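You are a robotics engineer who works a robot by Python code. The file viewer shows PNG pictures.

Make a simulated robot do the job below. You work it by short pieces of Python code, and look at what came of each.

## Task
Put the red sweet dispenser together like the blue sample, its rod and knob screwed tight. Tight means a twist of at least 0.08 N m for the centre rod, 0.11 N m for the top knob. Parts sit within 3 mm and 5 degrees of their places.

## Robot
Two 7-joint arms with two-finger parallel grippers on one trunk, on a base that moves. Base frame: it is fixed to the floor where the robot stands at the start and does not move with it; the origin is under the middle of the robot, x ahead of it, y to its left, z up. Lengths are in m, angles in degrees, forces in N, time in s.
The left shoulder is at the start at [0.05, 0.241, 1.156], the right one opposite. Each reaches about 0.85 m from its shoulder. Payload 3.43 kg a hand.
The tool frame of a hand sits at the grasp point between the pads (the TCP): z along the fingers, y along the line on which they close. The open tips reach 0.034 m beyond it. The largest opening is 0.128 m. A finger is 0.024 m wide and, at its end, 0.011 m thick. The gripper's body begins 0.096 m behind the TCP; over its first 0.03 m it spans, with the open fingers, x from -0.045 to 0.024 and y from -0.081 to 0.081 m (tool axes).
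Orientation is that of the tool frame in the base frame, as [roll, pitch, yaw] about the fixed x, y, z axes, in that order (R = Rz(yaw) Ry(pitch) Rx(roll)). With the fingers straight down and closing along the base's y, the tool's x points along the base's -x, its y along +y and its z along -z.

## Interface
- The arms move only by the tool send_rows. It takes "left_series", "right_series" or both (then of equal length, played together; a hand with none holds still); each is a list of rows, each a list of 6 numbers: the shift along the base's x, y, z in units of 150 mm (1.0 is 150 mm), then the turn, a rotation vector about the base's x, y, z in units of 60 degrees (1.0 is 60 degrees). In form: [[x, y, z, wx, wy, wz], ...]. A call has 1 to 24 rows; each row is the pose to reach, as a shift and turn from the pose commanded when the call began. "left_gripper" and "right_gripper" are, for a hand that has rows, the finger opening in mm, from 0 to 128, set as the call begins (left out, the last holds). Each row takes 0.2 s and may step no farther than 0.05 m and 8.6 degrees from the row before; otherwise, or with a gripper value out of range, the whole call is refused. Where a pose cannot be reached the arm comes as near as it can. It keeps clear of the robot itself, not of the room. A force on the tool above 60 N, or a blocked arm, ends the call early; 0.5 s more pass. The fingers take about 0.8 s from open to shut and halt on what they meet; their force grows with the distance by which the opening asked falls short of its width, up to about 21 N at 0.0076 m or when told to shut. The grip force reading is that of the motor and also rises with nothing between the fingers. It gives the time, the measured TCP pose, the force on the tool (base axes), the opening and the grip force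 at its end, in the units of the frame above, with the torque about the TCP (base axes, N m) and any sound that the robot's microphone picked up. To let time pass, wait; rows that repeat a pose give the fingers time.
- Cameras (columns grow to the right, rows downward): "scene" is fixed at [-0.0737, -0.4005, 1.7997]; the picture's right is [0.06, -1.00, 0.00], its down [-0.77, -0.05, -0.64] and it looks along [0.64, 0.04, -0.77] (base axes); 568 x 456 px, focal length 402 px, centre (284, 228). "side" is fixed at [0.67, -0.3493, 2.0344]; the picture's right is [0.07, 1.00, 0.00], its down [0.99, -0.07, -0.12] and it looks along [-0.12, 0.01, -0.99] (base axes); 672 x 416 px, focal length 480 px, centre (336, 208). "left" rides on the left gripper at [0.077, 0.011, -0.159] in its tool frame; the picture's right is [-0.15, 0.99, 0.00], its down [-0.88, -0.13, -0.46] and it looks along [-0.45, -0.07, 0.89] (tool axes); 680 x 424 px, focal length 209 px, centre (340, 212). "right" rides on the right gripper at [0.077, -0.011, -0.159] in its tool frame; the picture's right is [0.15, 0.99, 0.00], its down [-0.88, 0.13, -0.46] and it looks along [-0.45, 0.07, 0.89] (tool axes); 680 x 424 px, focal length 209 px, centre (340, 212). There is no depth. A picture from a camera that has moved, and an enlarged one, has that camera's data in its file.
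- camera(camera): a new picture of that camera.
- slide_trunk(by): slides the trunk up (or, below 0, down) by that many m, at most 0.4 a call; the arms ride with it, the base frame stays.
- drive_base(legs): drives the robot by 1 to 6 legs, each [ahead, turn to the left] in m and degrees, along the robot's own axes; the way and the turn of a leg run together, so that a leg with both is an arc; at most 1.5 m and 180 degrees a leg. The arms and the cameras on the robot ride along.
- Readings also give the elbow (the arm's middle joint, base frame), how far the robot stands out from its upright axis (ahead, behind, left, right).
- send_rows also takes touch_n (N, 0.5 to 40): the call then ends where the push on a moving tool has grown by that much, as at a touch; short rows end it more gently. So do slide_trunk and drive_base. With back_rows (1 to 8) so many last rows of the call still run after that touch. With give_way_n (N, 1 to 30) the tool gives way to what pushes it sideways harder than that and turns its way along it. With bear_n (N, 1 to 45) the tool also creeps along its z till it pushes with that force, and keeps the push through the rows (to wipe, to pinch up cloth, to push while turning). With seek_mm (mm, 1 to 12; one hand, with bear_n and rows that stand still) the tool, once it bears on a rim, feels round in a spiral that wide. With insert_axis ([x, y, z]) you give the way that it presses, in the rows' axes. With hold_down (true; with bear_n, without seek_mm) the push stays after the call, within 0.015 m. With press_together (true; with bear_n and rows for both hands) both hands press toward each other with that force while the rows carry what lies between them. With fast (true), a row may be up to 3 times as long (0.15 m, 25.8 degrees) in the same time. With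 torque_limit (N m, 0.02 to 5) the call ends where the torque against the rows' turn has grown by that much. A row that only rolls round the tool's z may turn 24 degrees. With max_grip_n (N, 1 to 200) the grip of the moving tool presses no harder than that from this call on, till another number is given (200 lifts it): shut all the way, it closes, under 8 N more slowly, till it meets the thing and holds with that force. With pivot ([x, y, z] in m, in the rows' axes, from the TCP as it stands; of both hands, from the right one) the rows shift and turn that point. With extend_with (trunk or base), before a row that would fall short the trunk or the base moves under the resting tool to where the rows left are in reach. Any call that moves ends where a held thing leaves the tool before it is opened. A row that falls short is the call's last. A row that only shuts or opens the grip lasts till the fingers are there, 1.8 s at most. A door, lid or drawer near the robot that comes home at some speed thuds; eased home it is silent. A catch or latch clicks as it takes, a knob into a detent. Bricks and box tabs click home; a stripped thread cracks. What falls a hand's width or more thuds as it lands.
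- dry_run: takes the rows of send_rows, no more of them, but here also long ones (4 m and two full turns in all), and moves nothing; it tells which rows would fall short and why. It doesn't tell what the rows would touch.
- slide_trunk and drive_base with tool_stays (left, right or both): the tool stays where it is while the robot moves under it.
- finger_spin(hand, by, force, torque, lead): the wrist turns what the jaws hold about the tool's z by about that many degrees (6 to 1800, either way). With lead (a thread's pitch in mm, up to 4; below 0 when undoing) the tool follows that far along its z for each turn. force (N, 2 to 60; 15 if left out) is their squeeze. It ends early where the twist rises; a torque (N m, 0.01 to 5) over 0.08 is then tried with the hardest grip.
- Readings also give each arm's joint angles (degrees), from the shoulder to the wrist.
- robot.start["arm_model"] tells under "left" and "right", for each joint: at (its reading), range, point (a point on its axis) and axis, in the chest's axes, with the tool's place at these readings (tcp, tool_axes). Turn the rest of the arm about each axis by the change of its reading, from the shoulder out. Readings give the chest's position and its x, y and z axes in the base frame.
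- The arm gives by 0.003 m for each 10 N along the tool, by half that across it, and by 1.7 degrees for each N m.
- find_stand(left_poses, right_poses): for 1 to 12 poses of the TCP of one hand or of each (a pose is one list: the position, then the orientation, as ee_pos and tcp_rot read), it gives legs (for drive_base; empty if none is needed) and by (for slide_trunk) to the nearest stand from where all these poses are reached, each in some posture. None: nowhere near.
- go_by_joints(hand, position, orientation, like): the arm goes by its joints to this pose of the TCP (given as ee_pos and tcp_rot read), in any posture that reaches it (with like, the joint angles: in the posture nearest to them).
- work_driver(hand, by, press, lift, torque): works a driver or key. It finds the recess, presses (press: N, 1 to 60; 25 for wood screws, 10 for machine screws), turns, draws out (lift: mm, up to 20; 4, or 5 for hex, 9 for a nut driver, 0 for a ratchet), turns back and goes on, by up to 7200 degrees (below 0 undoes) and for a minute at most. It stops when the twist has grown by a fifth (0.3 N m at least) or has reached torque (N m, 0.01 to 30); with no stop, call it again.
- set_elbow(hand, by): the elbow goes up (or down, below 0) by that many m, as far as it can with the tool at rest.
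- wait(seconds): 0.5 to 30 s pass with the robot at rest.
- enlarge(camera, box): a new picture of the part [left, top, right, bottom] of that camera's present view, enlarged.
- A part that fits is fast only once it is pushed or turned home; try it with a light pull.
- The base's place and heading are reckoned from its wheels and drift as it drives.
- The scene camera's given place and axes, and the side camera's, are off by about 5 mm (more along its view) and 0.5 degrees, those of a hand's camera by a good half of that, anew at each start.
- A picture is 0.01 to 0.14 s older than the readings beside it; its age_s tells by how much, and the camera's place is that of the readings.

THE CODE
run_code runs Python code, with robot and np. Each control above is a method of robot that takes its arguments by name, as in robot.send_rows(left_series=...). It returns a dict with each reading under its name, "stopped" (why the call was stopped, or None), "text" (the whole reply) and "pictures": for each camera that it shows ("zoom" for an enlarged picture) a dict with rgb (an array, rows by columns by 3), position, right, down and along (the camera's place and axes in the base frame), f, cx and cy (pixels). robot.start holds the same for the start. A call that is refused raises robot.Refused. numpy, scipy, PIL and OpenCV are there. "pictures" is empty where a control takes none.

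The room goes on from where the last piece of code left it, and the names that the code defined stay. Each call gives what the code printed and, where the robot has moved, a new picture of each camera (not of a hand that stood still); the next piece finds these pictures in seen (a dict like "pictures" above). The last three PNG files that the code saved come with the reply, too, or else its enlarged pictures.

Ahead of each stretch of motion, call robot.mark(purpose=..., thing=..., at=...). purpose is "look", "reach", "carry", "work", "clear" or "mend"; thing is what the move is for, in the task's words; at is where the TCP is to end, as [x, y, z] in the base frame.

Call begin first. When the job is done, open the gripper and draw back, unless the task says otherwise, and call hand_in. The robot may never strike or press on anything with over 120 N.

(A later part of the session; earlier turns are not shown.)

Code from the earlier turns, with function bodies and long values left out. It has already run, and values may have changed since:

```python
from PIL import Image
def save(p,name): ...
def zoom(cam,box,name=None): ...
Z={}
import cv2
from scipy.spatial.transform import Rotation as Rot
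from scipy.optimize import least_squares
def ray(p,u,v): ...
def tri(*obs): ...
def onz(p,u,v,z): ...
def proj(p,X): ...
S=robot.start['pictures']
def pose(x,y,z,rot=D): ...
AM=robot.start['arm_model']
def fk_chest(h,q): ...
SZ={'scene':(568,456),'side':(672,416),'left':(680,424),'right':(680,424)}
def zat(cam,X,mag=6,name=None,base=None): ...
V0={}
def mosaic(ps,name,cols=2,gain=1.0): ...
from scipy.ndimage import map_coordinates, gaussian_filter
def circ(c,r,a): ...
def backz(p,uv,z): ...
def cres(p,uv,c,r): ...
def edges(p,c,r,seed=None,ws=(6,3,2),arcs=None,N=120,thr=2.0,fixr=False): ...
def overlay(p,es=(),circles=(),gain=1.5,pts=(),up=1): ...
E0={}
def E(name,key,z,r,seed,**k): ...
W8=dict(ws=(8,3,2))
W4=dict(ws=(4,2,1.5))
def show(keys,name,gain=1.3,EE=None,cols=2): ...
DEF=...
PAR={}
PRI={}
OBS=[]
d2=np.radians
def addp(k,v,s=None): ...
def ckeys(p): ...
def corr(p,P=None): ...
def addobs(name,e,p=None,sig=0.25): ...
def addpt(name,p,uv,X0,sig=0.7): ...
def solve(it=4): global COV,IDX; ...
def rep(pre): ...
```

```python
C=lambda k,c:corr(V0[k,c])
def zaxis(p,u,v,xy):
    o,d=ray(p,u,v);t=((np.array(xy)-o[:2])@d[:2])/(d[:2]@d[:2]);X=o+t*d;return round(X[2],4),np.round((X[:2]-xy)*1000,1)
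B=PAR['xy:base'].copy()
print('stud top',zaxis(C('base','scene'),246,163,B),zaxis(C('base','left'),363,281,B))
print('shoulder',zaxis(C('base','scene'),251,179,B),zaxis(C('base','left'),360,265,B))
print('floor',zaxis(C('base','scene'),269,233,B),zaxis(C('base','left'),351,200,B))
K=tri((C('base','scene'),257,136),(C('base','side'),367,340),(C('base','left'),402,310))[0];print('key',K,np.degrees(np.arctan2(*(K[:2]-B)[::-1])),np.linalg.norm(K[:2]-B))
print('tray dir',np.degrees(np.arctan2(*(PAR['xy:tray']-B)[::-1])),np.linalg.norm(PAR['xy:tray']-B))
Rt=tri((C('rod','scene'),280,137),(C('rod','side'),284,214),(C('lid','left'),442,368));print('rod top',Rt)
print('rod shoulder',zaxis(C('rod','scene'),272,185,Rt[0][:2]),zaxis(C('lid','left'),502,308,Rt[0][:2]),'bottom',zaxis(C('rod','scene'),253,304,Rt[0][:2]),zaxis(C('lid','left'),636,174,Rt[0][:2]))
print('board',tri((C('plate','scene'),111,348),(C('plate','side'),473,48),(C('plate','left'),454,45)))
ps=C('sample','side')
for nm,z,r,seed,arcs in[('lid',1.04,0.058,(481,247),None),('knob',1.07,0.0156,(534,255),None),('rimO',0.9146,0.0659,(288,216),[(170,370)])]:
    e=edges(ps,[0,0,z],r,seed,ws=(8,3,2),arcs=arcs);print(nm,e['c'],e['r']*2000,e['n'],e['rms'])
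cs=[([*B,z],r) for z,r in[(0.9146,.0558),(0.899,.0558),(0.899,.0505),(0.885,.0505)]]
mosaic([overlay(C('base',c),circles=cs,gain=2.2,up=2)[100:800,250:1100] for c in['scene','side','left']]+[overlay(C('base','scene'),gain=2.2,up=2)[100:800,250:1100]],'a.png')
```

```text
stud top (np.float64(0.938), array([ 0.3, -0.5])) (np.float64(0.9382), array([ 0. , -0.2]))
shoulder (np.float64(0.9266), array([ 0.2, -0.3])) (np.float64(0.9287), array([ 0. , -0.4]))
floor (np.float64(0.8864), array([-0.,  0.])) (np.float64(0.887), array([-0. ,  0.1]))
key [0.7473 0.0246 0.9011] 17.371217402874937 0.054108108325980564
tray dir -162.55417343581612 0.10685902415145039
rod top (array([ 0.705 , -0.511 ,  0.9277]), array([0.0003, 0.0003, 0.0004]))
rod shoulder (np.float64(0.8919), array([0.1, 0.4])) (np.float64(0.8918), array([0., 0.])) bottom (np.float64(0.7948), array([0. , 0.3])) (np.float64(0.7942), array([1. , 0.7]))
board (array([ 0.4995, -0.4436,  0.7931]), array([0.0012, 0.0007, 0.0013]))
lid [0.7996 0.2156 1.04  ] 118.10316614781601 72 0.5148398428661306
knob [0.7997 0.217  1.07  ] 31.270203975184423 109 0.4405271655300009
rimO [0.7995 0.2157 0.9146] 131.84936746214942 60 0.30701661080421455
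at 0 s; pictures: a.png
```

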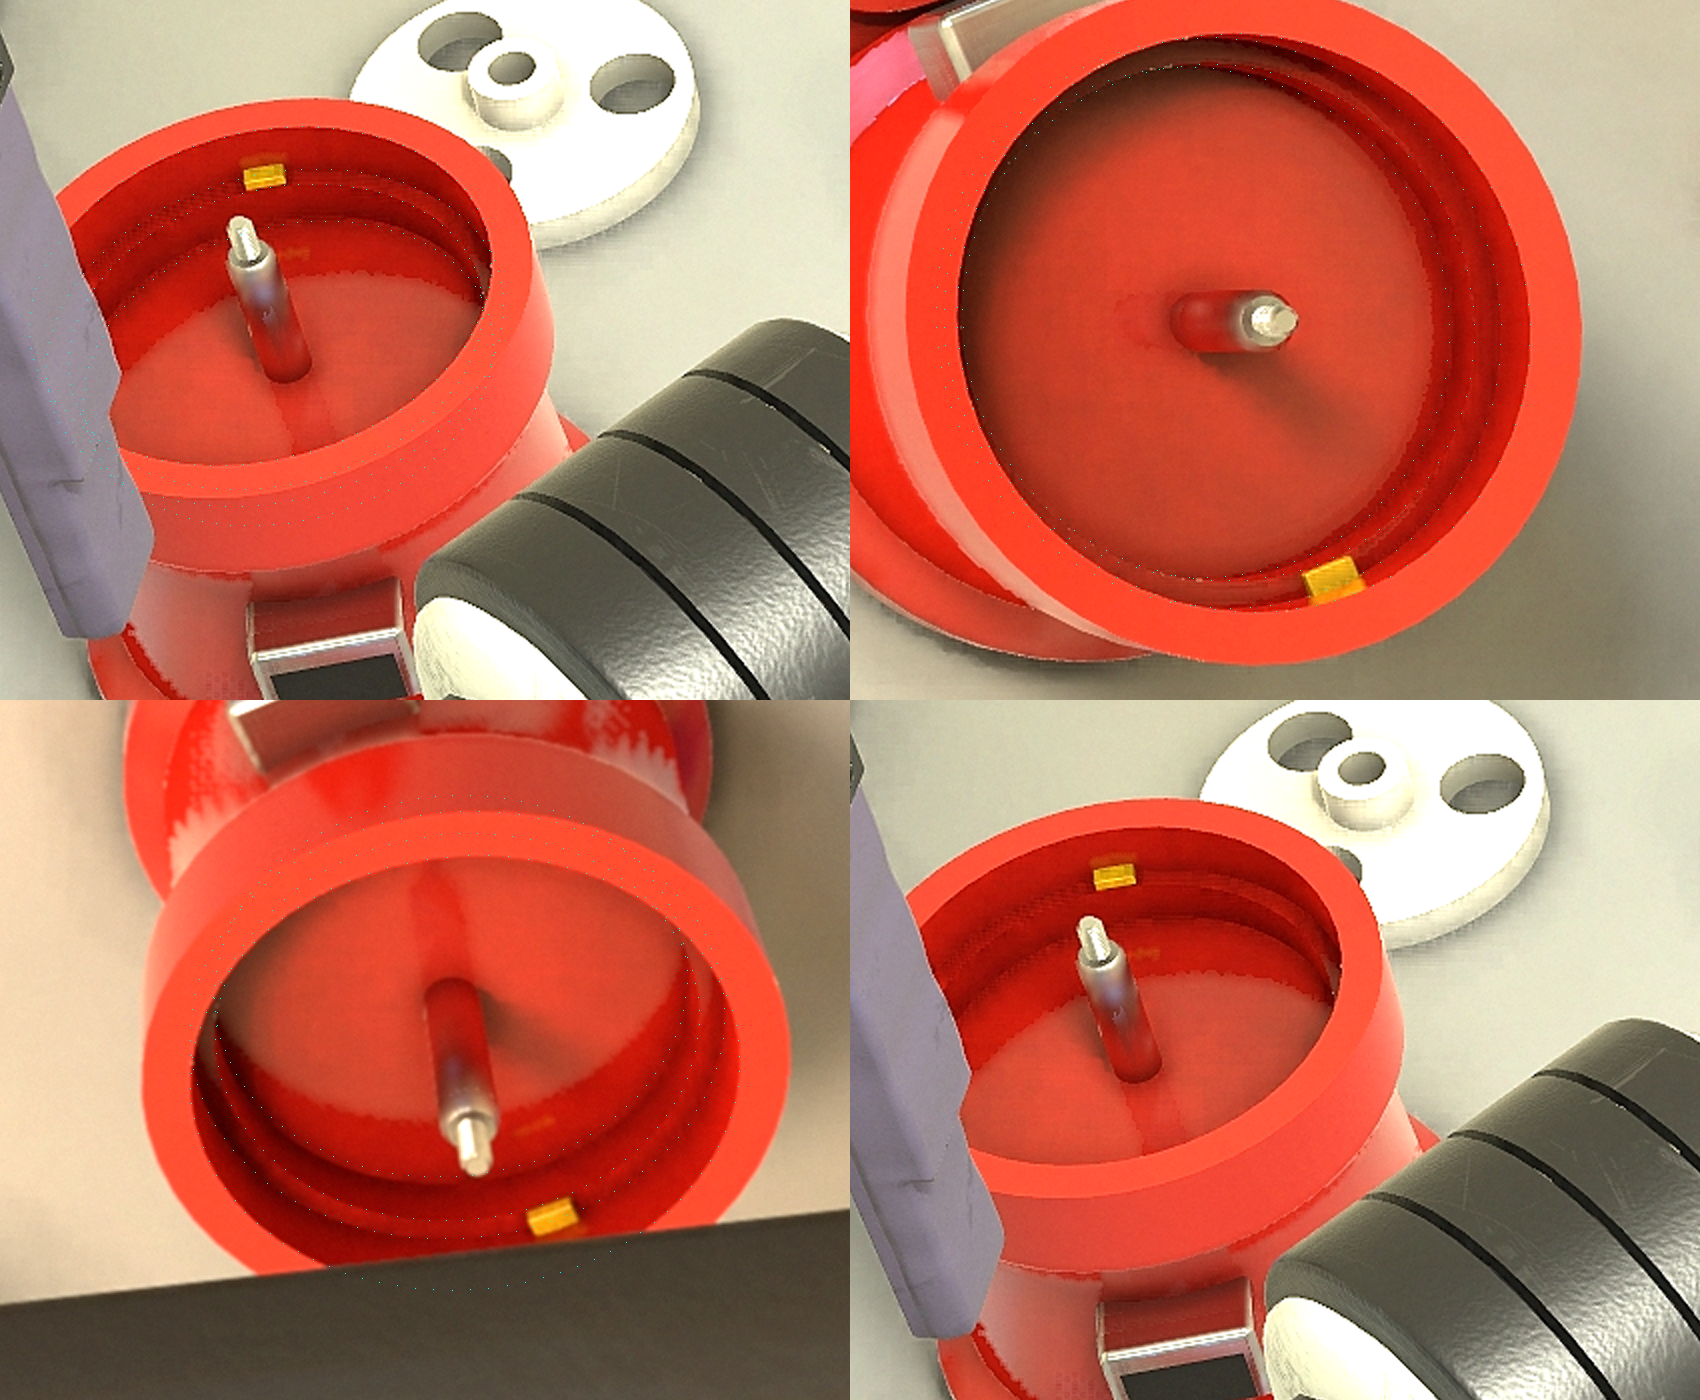

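```python
def Rd(yaw,tilt=0):  # yaw 0 = start orientation (camera on the robot's side); tilt>0 leans the tips ahead
    return Rot.from_euler('z',yaw,degrees=True).as_matrix()@Rot.from_euler('y',-tilt,degrees=True).as_matrix()@np.diag([-1.,1,-1])
def rpy(R): return [float(x) for x in Rot.from_matrix(R).as_euler('xyz',degrees=True)]
def ik(h,p,R,q0,chest,yaw=0,wreg=2e-5):
    Rc=Rot.from_euler('z',yaw,degrees=True).as_matrix();pc=Rc.T@(np.array(p)-chest);Rt=Rc.T@R
    rg=np.array(AM[h]['range']);q0=np.clip(q0,rg[:,0]+3.1,rg[:,1]-3.1)
    def f(q):
        a,b,_=fk_chest(h,q);return np.r_[a-pc,0.2*cv2.Rodrigues(b@Rt.T)[0].ravel(),wreg*(q-q0)]
    s=least_squares(f,q0,bounds=(rg[:,0]+3,rg[:,1]-3));return s.x,np.linalg.norm(s.fun[:6]),Rc@fk_chest(h,s.x)[2][3]+chest
st=np.array([0.25,-0.155,0]);
TL=[('wheel',[0.874,0.007,0.834],0,0),('baseLo',[0.696,0.008,0.934],0,0),('stir',[0.67,0.194,0.83],5,0),('globe',[0.526,0.227,0.90],0,0),('globeUp',[0.56,0.19,1.15],0,0),('baseHi',[0.696,0.008,1.19],0,0),('knob',[0.489,0.075,0.822],-60,0),('baseK',[0.696,0.008,1.1],0,0),('cup',[0.85,-0.135,0.83],-22,15),('tray',[0.585,-0.025,0.84],17,15)]
TR=[('plate',[0.565,-0.517,0.84],60,0),('baseLo',[0.696,0.008,0.937],10,0),('ring',[0.552,-0.655,0.84],0,0),('lid',[0.697,-0.655,0.845],0,0),('baseHi',[0.696,0.008,1.115],40,0),('cup',[0.86,-0.16,0.83],22,15),('tray',[0.585,-0.025,0.84],17,15)]
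for h,T in[('left',TL),('right',TR)]:
    q=np.array(AM[h]['at'])
    for n,p,y,t in T:
        q,e,el=ik(h,p,Rd(y,t),q,st+[0,0,1.155])
        r=robot.find_stand(**{h+'_poses':[list(map(float,np.array(p)-st))+rpy(Rd(y,t))]})
        print(h,n,np.round(q),round(e,4),el,r['text'].replace('\n',' ')[:70])
print(robot.dry_run(left_series=[[1.2,1.1,-2.1,0,0,0]])['text'])
```

```text
left wheel [  87.   12. -106.   41.  -79.   77. -152.] 0.0 [0.6068 0.1297 1.1333] legs: [[0.15, 0.0]] by: 0.0
left baseLo [ 104.   39. -104.  105.  -81.   82. -116.] 0.0 [0.5471 0.2662 1.2096] legs: [] by: 0.0
left stir [  96.   66. -114.  107.  -93.   72. -135.] 0.0 [0.4404 0.3631 1.1617] legs: [] by: 0.0
left globe [ 101.   98. -105.  136.  -94.   88. -142.] 0.0 [0.2772 0.3957 1.1455] legs: [] by: 0.0
left globeUp [ 158.   70. -121.  115.  -56.  112. -135.] 0.0 [0.3545 0.3721 1.2632] legs: [] by: 0.0
left baseHi [ 140.   28. -113.   82.  -49.   99. -132.] 0.0 [0.4889 0.217  1.364 ] legs: [] by: 0.0
left knob [ 102.   59. -130.  141. -106.   67. -157.] 0.0195 [0.4734 0.3428 1.1775] legs: [[0.0, -90.0], [-0.075, 0.0], [0.0, 90.0]] by: 0.0
left baseK [ 127.   35. -107.   95.  -60.   93. -124.] 0.0 [0.5155 0.2472 1.3102] legs: [] by: 0.0
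left cup [  93.    6. -117.   63.  -84.   56. -144.] 0.0 [0.6101 0.1014 1.1641] legs: [[0.075, 0.0]] by: 0.0
left tray [  96.   32. -116.  134. -116.   78.  -56.] 0.0 [0.5718 0.2353 1.1727] legs: [] by: 0.0
right plate [-33. 109.   7. 128.  86. -59. -14.] 0.0 [ 0.3725 -0.6886  1.2305] legs: [] by: 0.0
right baseLo [-63. 144.  65. 121. 101. -36.  71.] 0.2152 [ 0.5367 -0.5637  1.2661] legs: [[0.0, 45.0], [0.1061, 0.0], [0.0, -45.0]] by: 0.0
right ring [-63.  77.  53. 113.  80. -82.  13.] 0.0 [ 0.2584 -0.702   1.1202] legs: [] by: 0.0
right lid [-63. 112.  39.  84. 104. -66.   9.] 0.0 [ 0.4217 -0.6785  1.1995] legs: [] by: 0.0
right baseHi [-63. 144.  86. 114. 112. -52.  39.] 0.1984 [ 0.5345 -0.5623  1.2728] legs: [[0.0, 45.0], [0.2121, 0.0], [0.0, -45.0]] by: 0.0
right cup [-63. 144.  45. 107.  88. -25.  47.] 0.1696 [ 0.5372 -0.567   1.2599] legs: [[0.075, 0.0]] by: 0.0
right tray [-63. 144.  53. 136.  70. -30.  88.] 0.1978 [ 0.5372 -0.5654  1.2625] legs: [] by: 0.0
every row is in reach
at 0 s; pictures: scene, side
```

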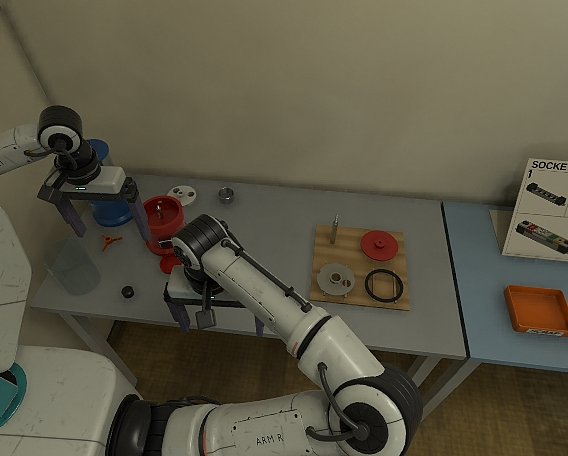

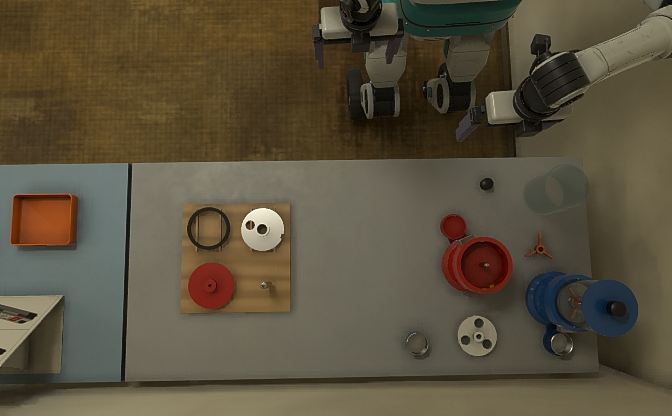

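```python
def Rz(a): return Rot.from_euler('z',a,degrees=True).as_matrix()
def pose_of(r,h): return np.array(r[h+'_ee_pos'],float),Rot.from_euler('xyz',r[h+'_tcp_rot'],degrees=True).as_matrix()
def row(p0,R0,p,R): return [float(x) for x in np.r_[(np.array(p)-p0)/0.15,Rot.from_matrix(R@R0.T).as_rotvec(degrees=True)/60]]
def dry_at(h,stand,T):
    p0,R0=pose_of(robot.start,h);Rs=Rz(stand[2]).T
    rows=[row(p0,R0,Rs@(np.array(p)-[stand[0],stand[1],0]),Rs@Rd(y)) for p,y in T]
    print(h,robot.dry_run(**{h+'_series':rows})['text'])
A=[0.215,-0.10,-25];Bs=[0.215,-0.10,5]
dry_at('left',A,[([0.85,-0.149,0.95],-3),([0.88,-0.149,0.832],-3),([0.7,-0.14,0.95],5),([0.594,-0.024,0.90],17),([0.594,-0.024,0.838],17),([0.594,-0.024,1.0],17),([0.874,0.007,1.0],0),([0.874,0.007,0.833],0),([0.874,0.007,1.0],0),([0.696,0.008,1.0],0),([0.696,0.008,0.934],0)])
dry_at('left',Bs,[([0.6,0.15,1.1],5),([0.67,0.194,0.83],5),([0.67,0.194,1.0],5),([0.696,0.008,1.0],20),([0.526,0.227,1.0],10),([0.526,0.227,0.90],10),([0.56,0.19,1.19],10),([0.696,0.008,1.2],10),([0.696,0.008,1.03],10),([0.489,0.075,1.0],10),([0.489,0.075,0.822],10),([0.489,0.075,0.822],-20)])
dry_at('right',Bs,[([0.565,-0.517,0.95],70),([0.565,-0.517,0.84],70),([0.565,-0.45,1.0],70),([0.696,0.008,1.0],20),([0.696,0.008,0.937],20),([0.696,0.008,1.12],20),([0.552,-0.655,0.84],0),([0.697,-0.655,0.845],0),([0.696,0.008,1.03],20),([0.696,0.008,1.03],80),([0.696,0.008,1.03],-40)])
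ss=dict(S['side'],cam='side');sc=dict(S['scene'],cam='scene');sl=dict(S['left'],cam='left')
for uv in[(582,157),(131,164),(599,372),(127,381)]: print(onz(corr(ss),*uv,0.785))
Z['s']=zoom('side',[380,350,640,416],'a.png');Z['t']=zoom('left',[20,230,200,380],'b.png')
```

```text
left every row is in reach
left every row is in reach
right right hand would fall short: row 4, 5, 6, 7, 9, 10, 11 (row 4: the arm would meet the other arm; short by 0.207 m and 22.0 degrees; no clear posture reaches the last pose from here; it does with the base 0.2 m ahead and 0.0 to the left; it does with the tool turned by [0.0, -30.0, 0.0] degrees about the base axes; with extend_with the robot looks for a place from which the rows are in reach)
[0.4331 0.3424 0.785 ]
[ 0.3635 -0.8575  0.785 ]
[0.9892 0.3096 0.785 ]
[ 0.9184 -0.8816  0.785 ]
at 0 s; pictures: scene, side, a.png, b.png
```

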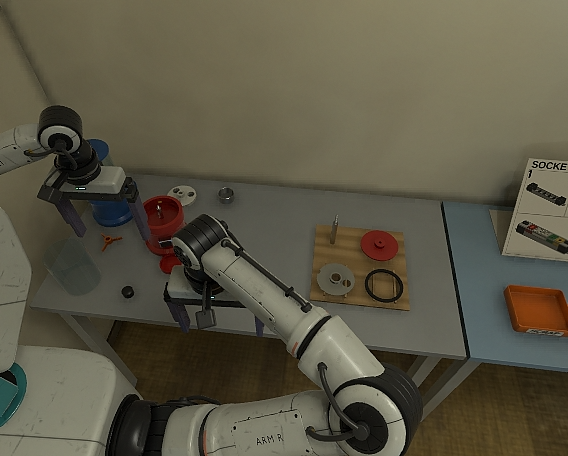

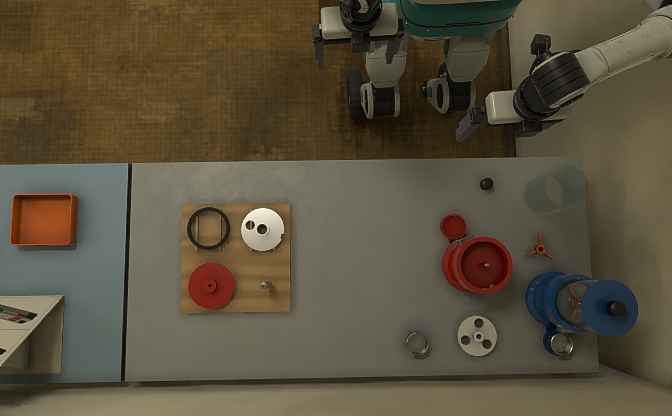

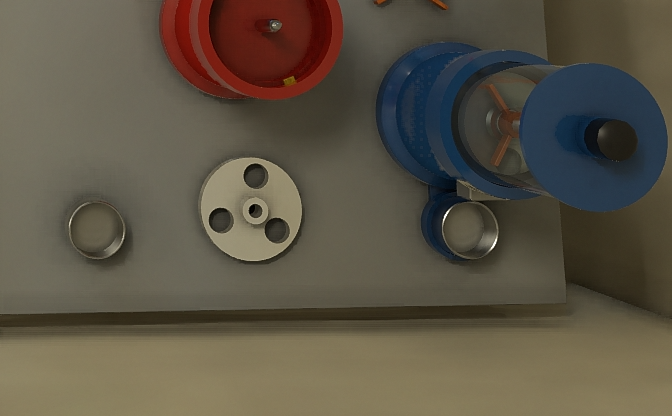

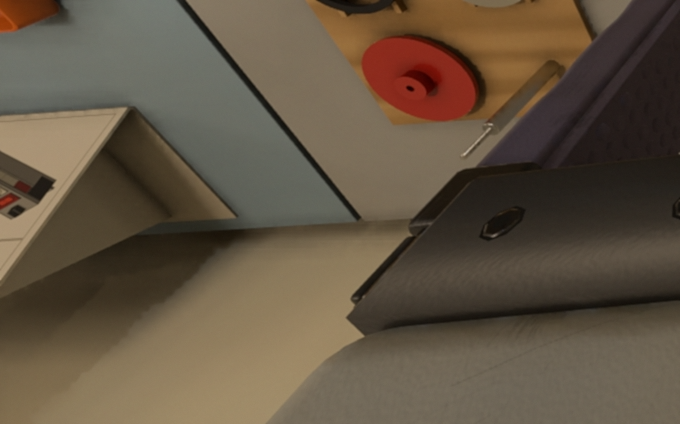

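```python
def dry2(stand,TLs,TRs):
    Rs=Rz(stand[2]).T;kw={}
    for h,T in[('left',TLs),('right',TRs)]:
        p0,R0=pose_of(robot.start,h)
        kw[h+'_series']=[row(p0,R0,Rs@(np.array(p)-[stand[0],stand[1],0]),Rs@Rd(y)) for p,y in T]
    print(robot.dry_run(**kw)['text'])
TRs=[([0.565,-0.517,0.95],70),([0.565,-0.517,0.84],70),([0.565,-0.45,1.0],70),([0.696,0.008,1.0],20),([0.696,0.008,0.937],20),([0.696,0.008,1.12],20),([0.552,-0.655,0.84],0),([0.697,-0.655,0.845],0),([0.696,0.008,1.03],20),([0.696,0.008,1.03],80),([0.696,0.008,1.03],-40)]
dry2(Bs,[([0.58,0.25,1.12],5)]*len(TRs),TRs)
dry2([0.215,-0.10,10],[([0.58,0.25,1.12],5)]*len(TRs),TRs)
print(onz(corr(dict(Z['s'],cam='side')),300,322,0))
# the sample's own directions
SB=np.array([0.7995,0.2157]);pj=corr(dict(Z['j'],cam='side'));pa=corr(dict(Z['a'],cam='side'))
def ang(X,c): d=np.array(X)[:2]-np.array(c)[:2];return round(float(np.degrees(np.arctan2(d[1],d[0]))),1),round(float(np.linalg.norm(d)),4)
print('sample cup',ang(onz(pa,290,326,0.817),SB),'hole',ang(onz(pj,311,298,0.902),SB),'arms',ang(onz(pj,250,62,0.921),SB),ang(onz(pj,270,313,0.921),SB))
pst=C('stir','side');print('stir arms',[ang(onz(pst,u,v,0.7957),PAR['xy:stir']) for u,v in[(314,120),(226,257),(391,267)]])
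pw=C('wheel','side');print('wheel holes',[ang(onz(pw,u,v,0.7977),PAR['xy:wheel']) for u,v in[(318,140),(237,243),(367,266)]])
pp=C('plate','side');print('notch',[ang(onz(pp,u,v,0.8059),PAR['xy:plate']) for u,v in[(425,233),(415,259),(435,236),(425,263),(235,182)]])
```

```text
every row is in reach
every row is in reach
[1.1867 0.2924 0.    ]
sample cup (-3.3, 0.1077) hole (-3.1, 0.0333) arms (-152.0, 0.0421) (-34.8, 0.0412)
stir arms [(171.1, 0.0405), (-68.0, 0.0422), (51.0, 0.0405)]
wheel holes [(165.8, 0.0321), (-74.7, 0.0321), (45.8, 0.0317)]
notch [(73.3, 0.0506), (59.8, 0.0504), (73.0, 0.0551), (60.2, 0.055), (-113.2, 0.034)]
at 0 s; pictures: scene, side
```

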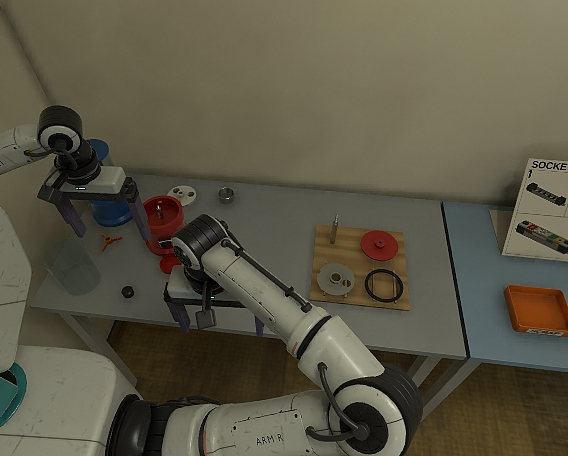

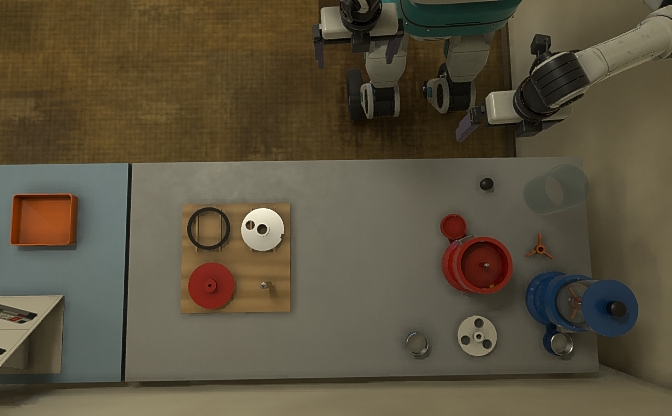

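```python
ims=[np.asarray(zoom('side',[560,288,604,322])['rgb']).astype(float) for i in range(3)]
im=np.mean(ims,0);im=np.clip((im-35)*4,0,255).astype(np.uint8)
Image.fromarray(cv2.resize(im,None,fx=1.6,fy=1.6,interpolation=cv2.INTER_CUBIC)).save('a.png')
```

```text
at 0 s; pictures: a.png
```

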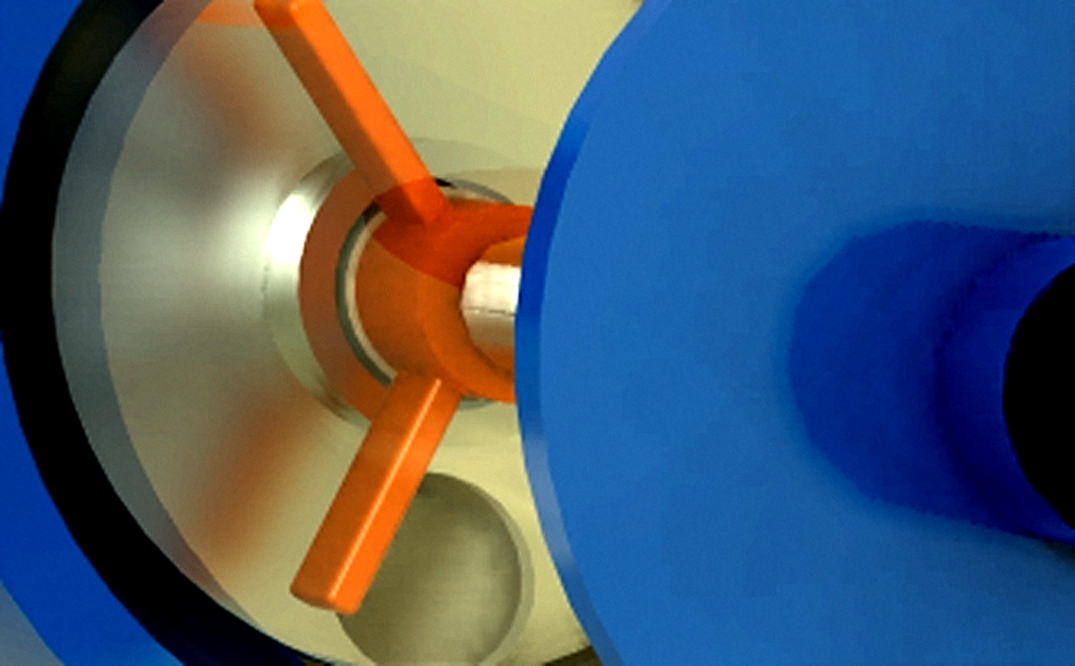

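```python
robot.mark(purpose='reach',thing='steel cup of the sweet dispenser',at=[0.60,-0.307,1.156])
r=robot.drive_base(legs=[[0.05,-27],[0.187,0]])
print(r['text']);last=r
```

```text
clock: 3.2
left_ee_pos: [0.5926, -0.3128, 1.1561]
left_tcp_rot: [179.8, 0.0, 152.2]
left_force: [0.7, 0.3, 0.1]
left_moment: [0.0, 0.03, -0.02]
left_grip_width: 0.1282
left_grip_force: 0.0
left_joint angles: [120.7, 5.3, -89.1, 70.1, -62.0, 103.3, -111.6]
left_elbow: [0.6025, -0.0233, 1.3143]
right_ee_pos: [0.3118, -0.4537, 1.12]
right_tcp_rot: [180.0, 0.0, 152.2]
right_force: [-0.9, 0.0, -0.2]
right_moment: [0.01, -0.06, -0.01]
right_grip_width: 0.1279
right_grip_force: 0.1
right_joint angles: [2.8, 123.6, 33.3, 130.9, 138.0, -90.8, 50.8]
right_elbow: [0.0335, -0.5593, 1.3368]
trunk travel left (down, up): [-0.327, 0.074]
robot x, y, heading: [0.2107, -0.0912, -27.7]
stands out: [0.486, 0.28, 0.309, 0.566]
chest position: [0.21, -0.0952, 1.156]
chest axes: [[0.8844, -0.4668, -0.0003], [0.4668, 0.8844, 0.0], [0.0003, -0.0002, 1.0]]
at 3 s; pictures: scene, right, left, side
```

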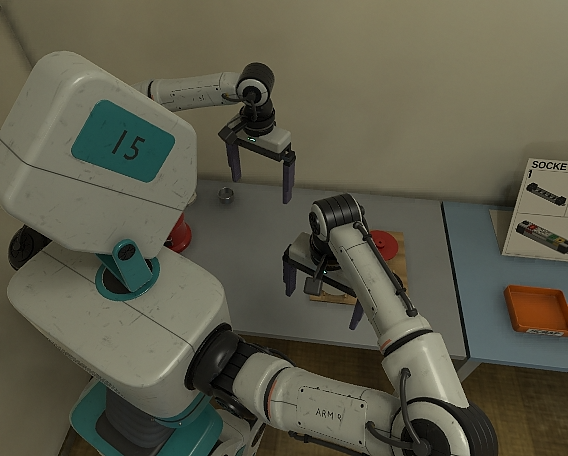

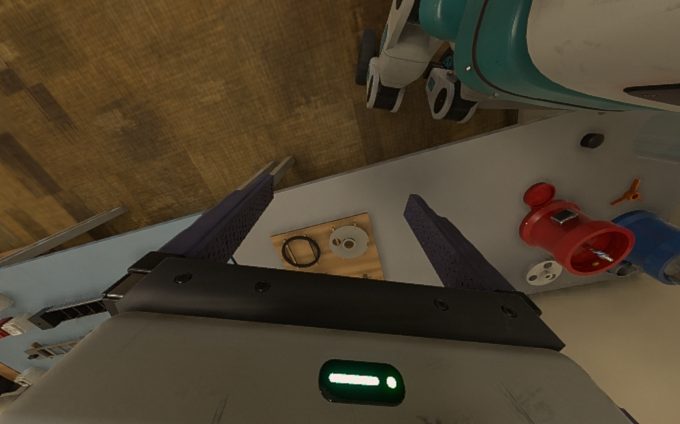

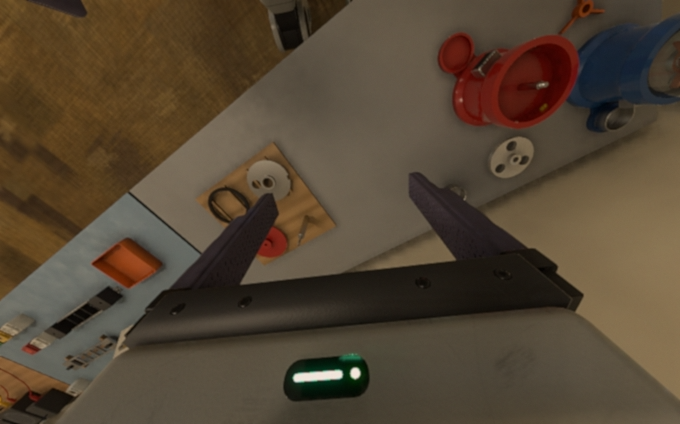

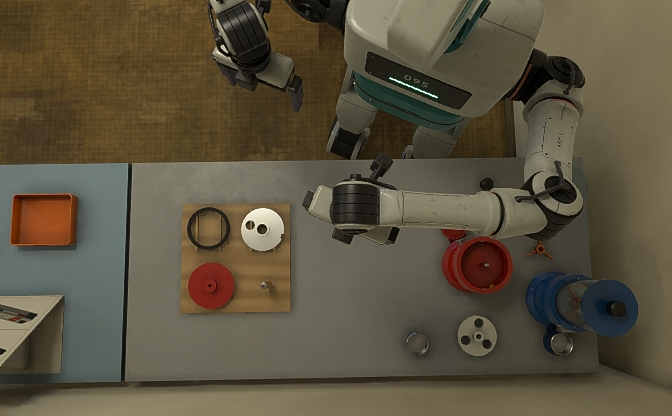

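```python
STAND=1;addp('odo:1',np.zeros(3),[.02,.02,.03]);NST=[0]
OBJ={'base':['rimO','rimI'],'wheel':['wheelD','wheelH','wheelB'],'plate':['plateD','plateH','plateB'],'ring':['ringO','ringI'],'lid':['lidD','lidH','lidB'],'tray':['trayO','trayI'],'stir':['stirH','stirB'],'knob':['knobT'],'cup':['cupO'],'globe':['globeT']}
def cir(n):
    ob,lv=DEF[n][:2];rn=DEF[n][2] if len(DEF[n])>2 else n
    return np.array([*PAR['xy:'+ob],PAR['z:'+lv][0]]),PAR['r:'+rn][0]
def coarse(p,cs,w=25):
    im=gaussian_filter(np.asarray(p['rgb']).astype(float),(1.2,1.2,0));H,W=im.shape[:2]
    gy,gx=np.gradient(im,axis=(0,1));Q=[];Nn=[]
    a=np.linspace(0,2*np.pi,72,endpoint=False)
    for c,r in cs:
        q=proj(p,circ(c,r,a));t=proj(p,circ(c,r,a+1e-3))-q;n=np.stack([t[:,1],-t[:,0]],-1);n/=np.linalg.norm(n,axis=1)[:,None];Q.append(q);Nn.append(n)
    Q=np.vstack(Q);Nn=np.vstack(Nn);sh=np.stack(np.meshgrid(np.arange(-w,w+1),np.arange(-w,w+1)),-1).reshape(-1,2)
    P=np.floor(Q[None]+sh[:,None]).astype(int);ok=(P[...,0]>=0)&(P[...,0]<W)&(P[...,1]>=0)&(P[...,1]<H)
    u=P[...,0].clip(0,W-1);v=P[...,1].clip(0,H-1)
    g=np.linalg.norm(gx[v,u]*Nn[None,:,0,None]+gy[v,u]*Nn[None,:,1,None],axis=-1)
    return sh[(np.minimum(g,4)*ok).sum(1).argmax()]
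STOP={}
def newstop(h):
    b=robot.camera(camera=h)['pictures'][h];NST[0]+=1;sid=h[0]+str(NST[0])
    tag=dict(cam=h,stand=STAND,stop=sid,tcp=np.array(last[h+'_ee_pos']));b.update(tag)
    addp('s:'+sid,np.zeros(6),[.0005]*3+[d2(.08)]*3);STOP[h]=dict(b=b,tag=tag,r=last);return b
def zobj(h,cs,pad=1.25,maxmag=6):
    b=STOP[h]['b'];q=np.vstack([proj(corr(b),circ(c,r,np.linspace(0,6.28,24))) for c,r in cs]);W,H=SZ[h]
    lo=q.min(0).clip([0,0],[W,H]);hi=q.max(0).clip([0,0],[W,H]);m=(lo+hi)/2;sz=(hi-lo)*pad+8
    mag=max(1.0,min(maxmag,W/sz[0],H/sz[1]));w=W/mag;hh=H/mag
    l=int(np.clip(m[0]-w/2,0,W-w));t=int(np.clip(m[1]-hh/2,0,H-hh))
    p=zoom(h,[l,t,min(W,int(round(l+w))),min(H,int(round(t+hh)))]);p.update(STOP[h]['tag']);return p
PEND=[]
def look(h,objs,w=20,gain=1.5):
    ims=[]
    for ob in objs:
        cs=[cir(n) for n in OBJ[ob]];p=zobj(h,cs);pc=corr(p);sh=coarse(pc,cs,w);es=[]
        for n,(c,r) in zip(OBJ[ob],cs):
            e=edges(pc,c,r,proj(pc,c)[0]+sh,ws=(3,2,1.5));es.append(e)
            if e is None: print(h,n,None);continue
            good=e['n']>=45 and abs(e['r']-r)<0.0004+0.012*r
            print(h,n,'d',np.round((e['c']-c)[:2]*1000,1),'D %.1f/%.1f'%(e['r']*2000,r*2000),e['n'],round(e['rms'],2),'' if good else 'BAD')
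            if good: PEND.append((n,e,p))
        ims.append(overlay(pc,es,gain=gain))
    return ims
def commit(skip=()):
    for n,e,p in PEND:
        if n not in skip and (n,p['cam']) not in skip: addobs(n,e,p,sig=1.0 if n in('cupO','globeT','knobT') else 0.3)
    PEND.clear();solve(10)
    print('high',[(o['name'],o['p'].get('stop',o['p']['cam']),round(float(o['rms']),2)) for o in OBS if o['rms']>0.5 and 'stop' in o['p']])
print(last['left_joint angles'],last['left_ee_pos'],last['left_tcp_rot'])
newstop('left');newstop('right')
ims=look('left',['base','wheel','tray','stir','plate'],w=45)+look('right',['base','tray','plate','ring','stir'],w=45)
mosaic(ims[:6],'a.png');mosaic(ims[6:],'b.png')
```

```text
[120.7, 5.3, -89.1, 70.1, -62.0, 103.3, -111.6] [0.5926, -0.3128, 1.1561] [179.8, 0.0, 152.2]
left rimO d [ 1.2 -3.1] D 131.3/131.7 118 0.3 
left rimI d [ 1.2 -3.1] D 111.2/111.5 120 0.17 
left wheelD d [ 1.2 -3.5] D 98.9/98.9 120 0.15 
left wheelH d [ 1.1 -3.5] D 25.1/25.1 120 0.23 
left wheelB d [ 1.1 -3.5] D 13.3/13.5 120 0.15 
left trayO d [ 1.6 -2.2] D 65.8/65.9 119 0.25 
left trayI d [ 1.5 -2.2] D 56.5/56.6 120 0.18 
left stirH d [ 2.6 -2.7] D 23.1/23.0 111 0.22 
left stirB d [ 2.6 -2.7] D 13.4/13.5 120 0.17 
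left plateD d [-0.9 -0. ] D 109.1/109.6 103 0.22 
left plateH d [-1.  -0.1] D 35.8/36.0 111 0.22 
left plateB d [-1.  -0.1] D 26.8/27.0 120 0.17 
right rimO d [-2.2 -2.7] D 131.6/131.7 119 0.18 
right rimI d [-2.2 -2.7] D 111.4/111.5 120 0.18 
right trayO d [-2.  -2.3] D 65.8/65.9 120 0.21 
right trayI d [-2.  -2.3] D 56.6/56.6 120 0.15 
right plateD d [-3.8 -1.8] D 109.5/109.6 116 0.21 
right plateH d [-3.9 -1.8] D 36.0/36.0 118 0.17 
right plateB d [-3.8 -1.8] D 27.0/27.0 120 0.14 
right ringO d [-4.2 -1.7] D 109.4/109.4 111 0.23 
right ringI d [-4.2 -1.8] D 91.8/91.7 112 0.22 
right stirH d [-1.4 -3. ] D 23.0/23.0 119 0.2 
right stirB d [-1.3 -3. ] D 13.4/13.5 120 0.12
at 3 s; pictures: a.png, b.png
```

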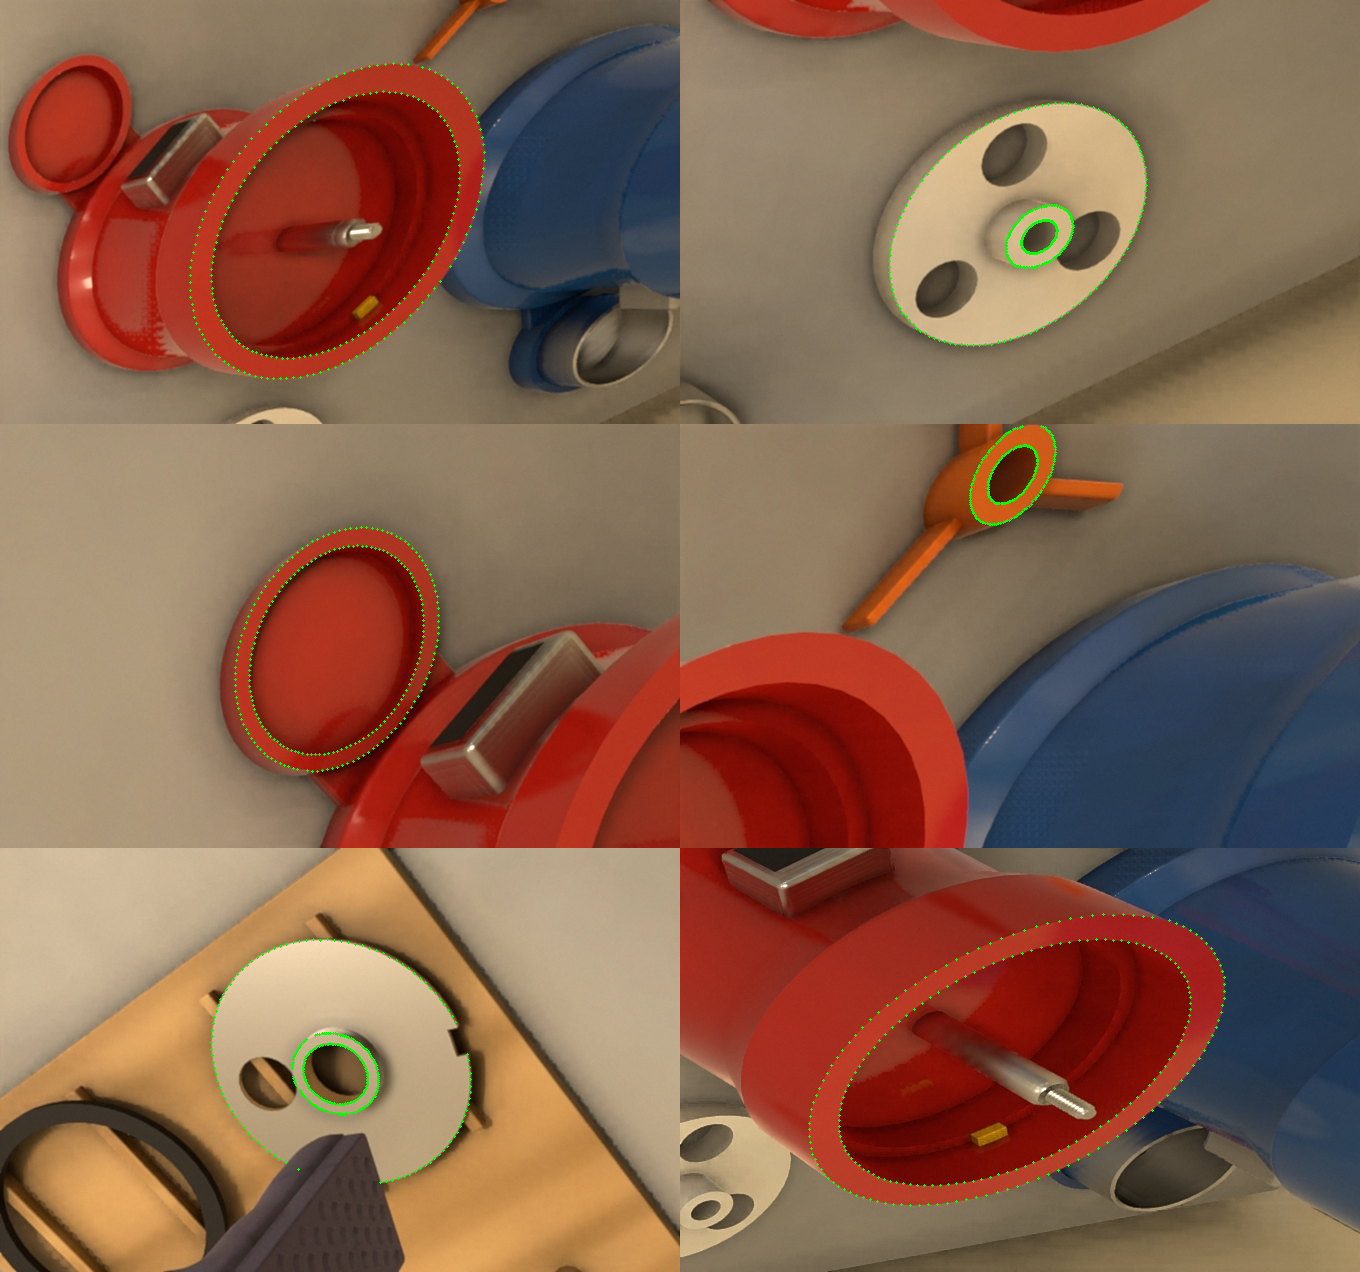

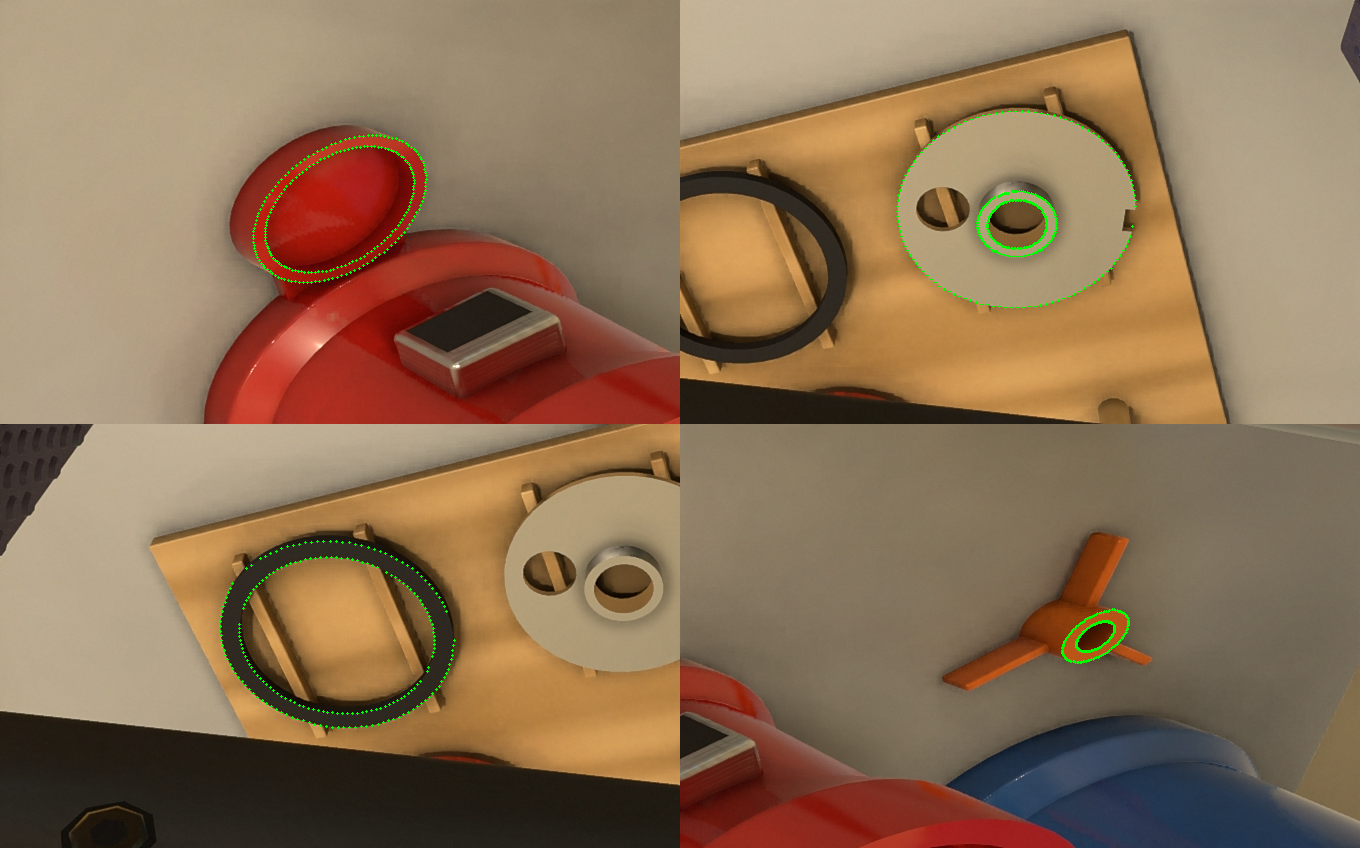

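```python
addp('s:l0',np.zeros(6),[.0005]*3+[d2(.08)]*3)
for o in OBS:
    if o['p']['cam']=='left' and o['p'].get('stand',0)==0:
        o['p'].update(stop='l0',tcp=np.array(robot.start['left_ee_pos']));o['keys'].append('s:l0')
commit();rep(['m:','odo','z:','s:'])
def tipview(h,s):
    p,R=pose_of(last,h);w=last[h+'_grip_width'];X=p+R@[0,s*w/2,0.02]
    z=zat(h,X,6,base=STOP[h]['b']);z.update(STOP[h]['tag']);z['pose']=(p,R,w)
    return z,overlay(z,pts=[p+R@[x,s*w/2,0.034] for x in(-.012,.012)],gain=2.2)
TV={};ims=[]
for h in['left','right']:
    for s in(-1,1): TV[h,s],im=tipview(h,s);ims.append(im)
mosaic(ims,'a.png')
for h in['left','right']:
  for rr,b in[(robot.start,S[h]),(last,STOP[h]['b'])]:
    p,R=pose_of(rr,h);print(h,R.T@(b['position']-p),R.T@b['right'],R.T@b['down'],R.T@b['along'])
```

```text
high [('globeT', 'l0', 3.07), ('globeB', 'l0', 3.25)]
m:scene [ 0.2 -1.6  0.2 -3.4  5.3 -2. ] +- [2.5 2.  4.2 0.4 2.  2.4]
m:side [ 1.  -1.8 -4.5 -3.2  9.2 -0.5] +- [2.4 2.8 4.8 0.5 0.6 3.1]
m:left [-1.1 -1.3  0.3 -1.  -1.7 -1.2] +- [2.2 1.9 2.5 1.  1.7 2.7]
m:right [0.3 1.3 1.  1.  0.1 0.9] +- [2.  2.1 2.5 1.4 1.9 2.9]
odo:0 [ 0. -0. -0.] +- [0. 0. 0.]
z:rim [913.2] +- [3.6]
z:wheelD [796.1] +- [4.2]
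z:wheelH [809.2] +- [4.1]
z:plateD [804.2] +- [4.1]
z:plateH [812.8] +- [4.1]
z:ring [806.2] +- [4.1]
z:lidD [805.2] +- [4.1]
z:lidH [817.3] +- [4.1]
z:tray [798.] +- [4.1]
z:cup [812.2] +- [4.2]
z:stir [800.1] +- [4.1]
z:knob [802.7] +- [4.1]
z:globeT [912.6] +- [3.6]
z:table [782.2] +- [4.2]
odo:1 [-1.1 -1.7  5.1] +- [1.4 2.  1.9]
s:l1 [-0.   0.   1.  -1.1  0.6  0. ] +- [0.5 0.5 0.4 1.  1.  1.4]
s:r2 [ 0.  -0.   0.   0.1  0.1 -0.1] +- [0.5 0.5 0.5 1.3 1.3 1.4]
s:l0 [ 0.  -0.  -1.   1.1 -0.2  0. ] +- [0.5 0.5 0.4 1.  1.  1.4]
left [ 0.0777  0.012  -0.1626] [-0.1462  0.9892  0.0012] [-0.8803 -0.1295 -0.4566] [-0.4515 -0.0678  0.8897]
left [ 0.0758  0.0126 -0.1599] [-0.1482  0.9889  0.0026] [-0.88   -0.1306 -0.4566] [-0.4511 -0.0699  0.8898]
right [ 0.0773 -0.0138 -0.1597] [ 0.1456  0.9894 -0.0022] [-0.8803  0.1285 -0.4566] [-0.4515  0.0685  0.8897]
right [ 0.0784 -0.014  -0.1595] [0.1443 0.9895 0.0011] [-0.8816  0.129  -0.4539] [-0.4493  0.0645  0.8911]
at 3 s; pictures: a.png
```

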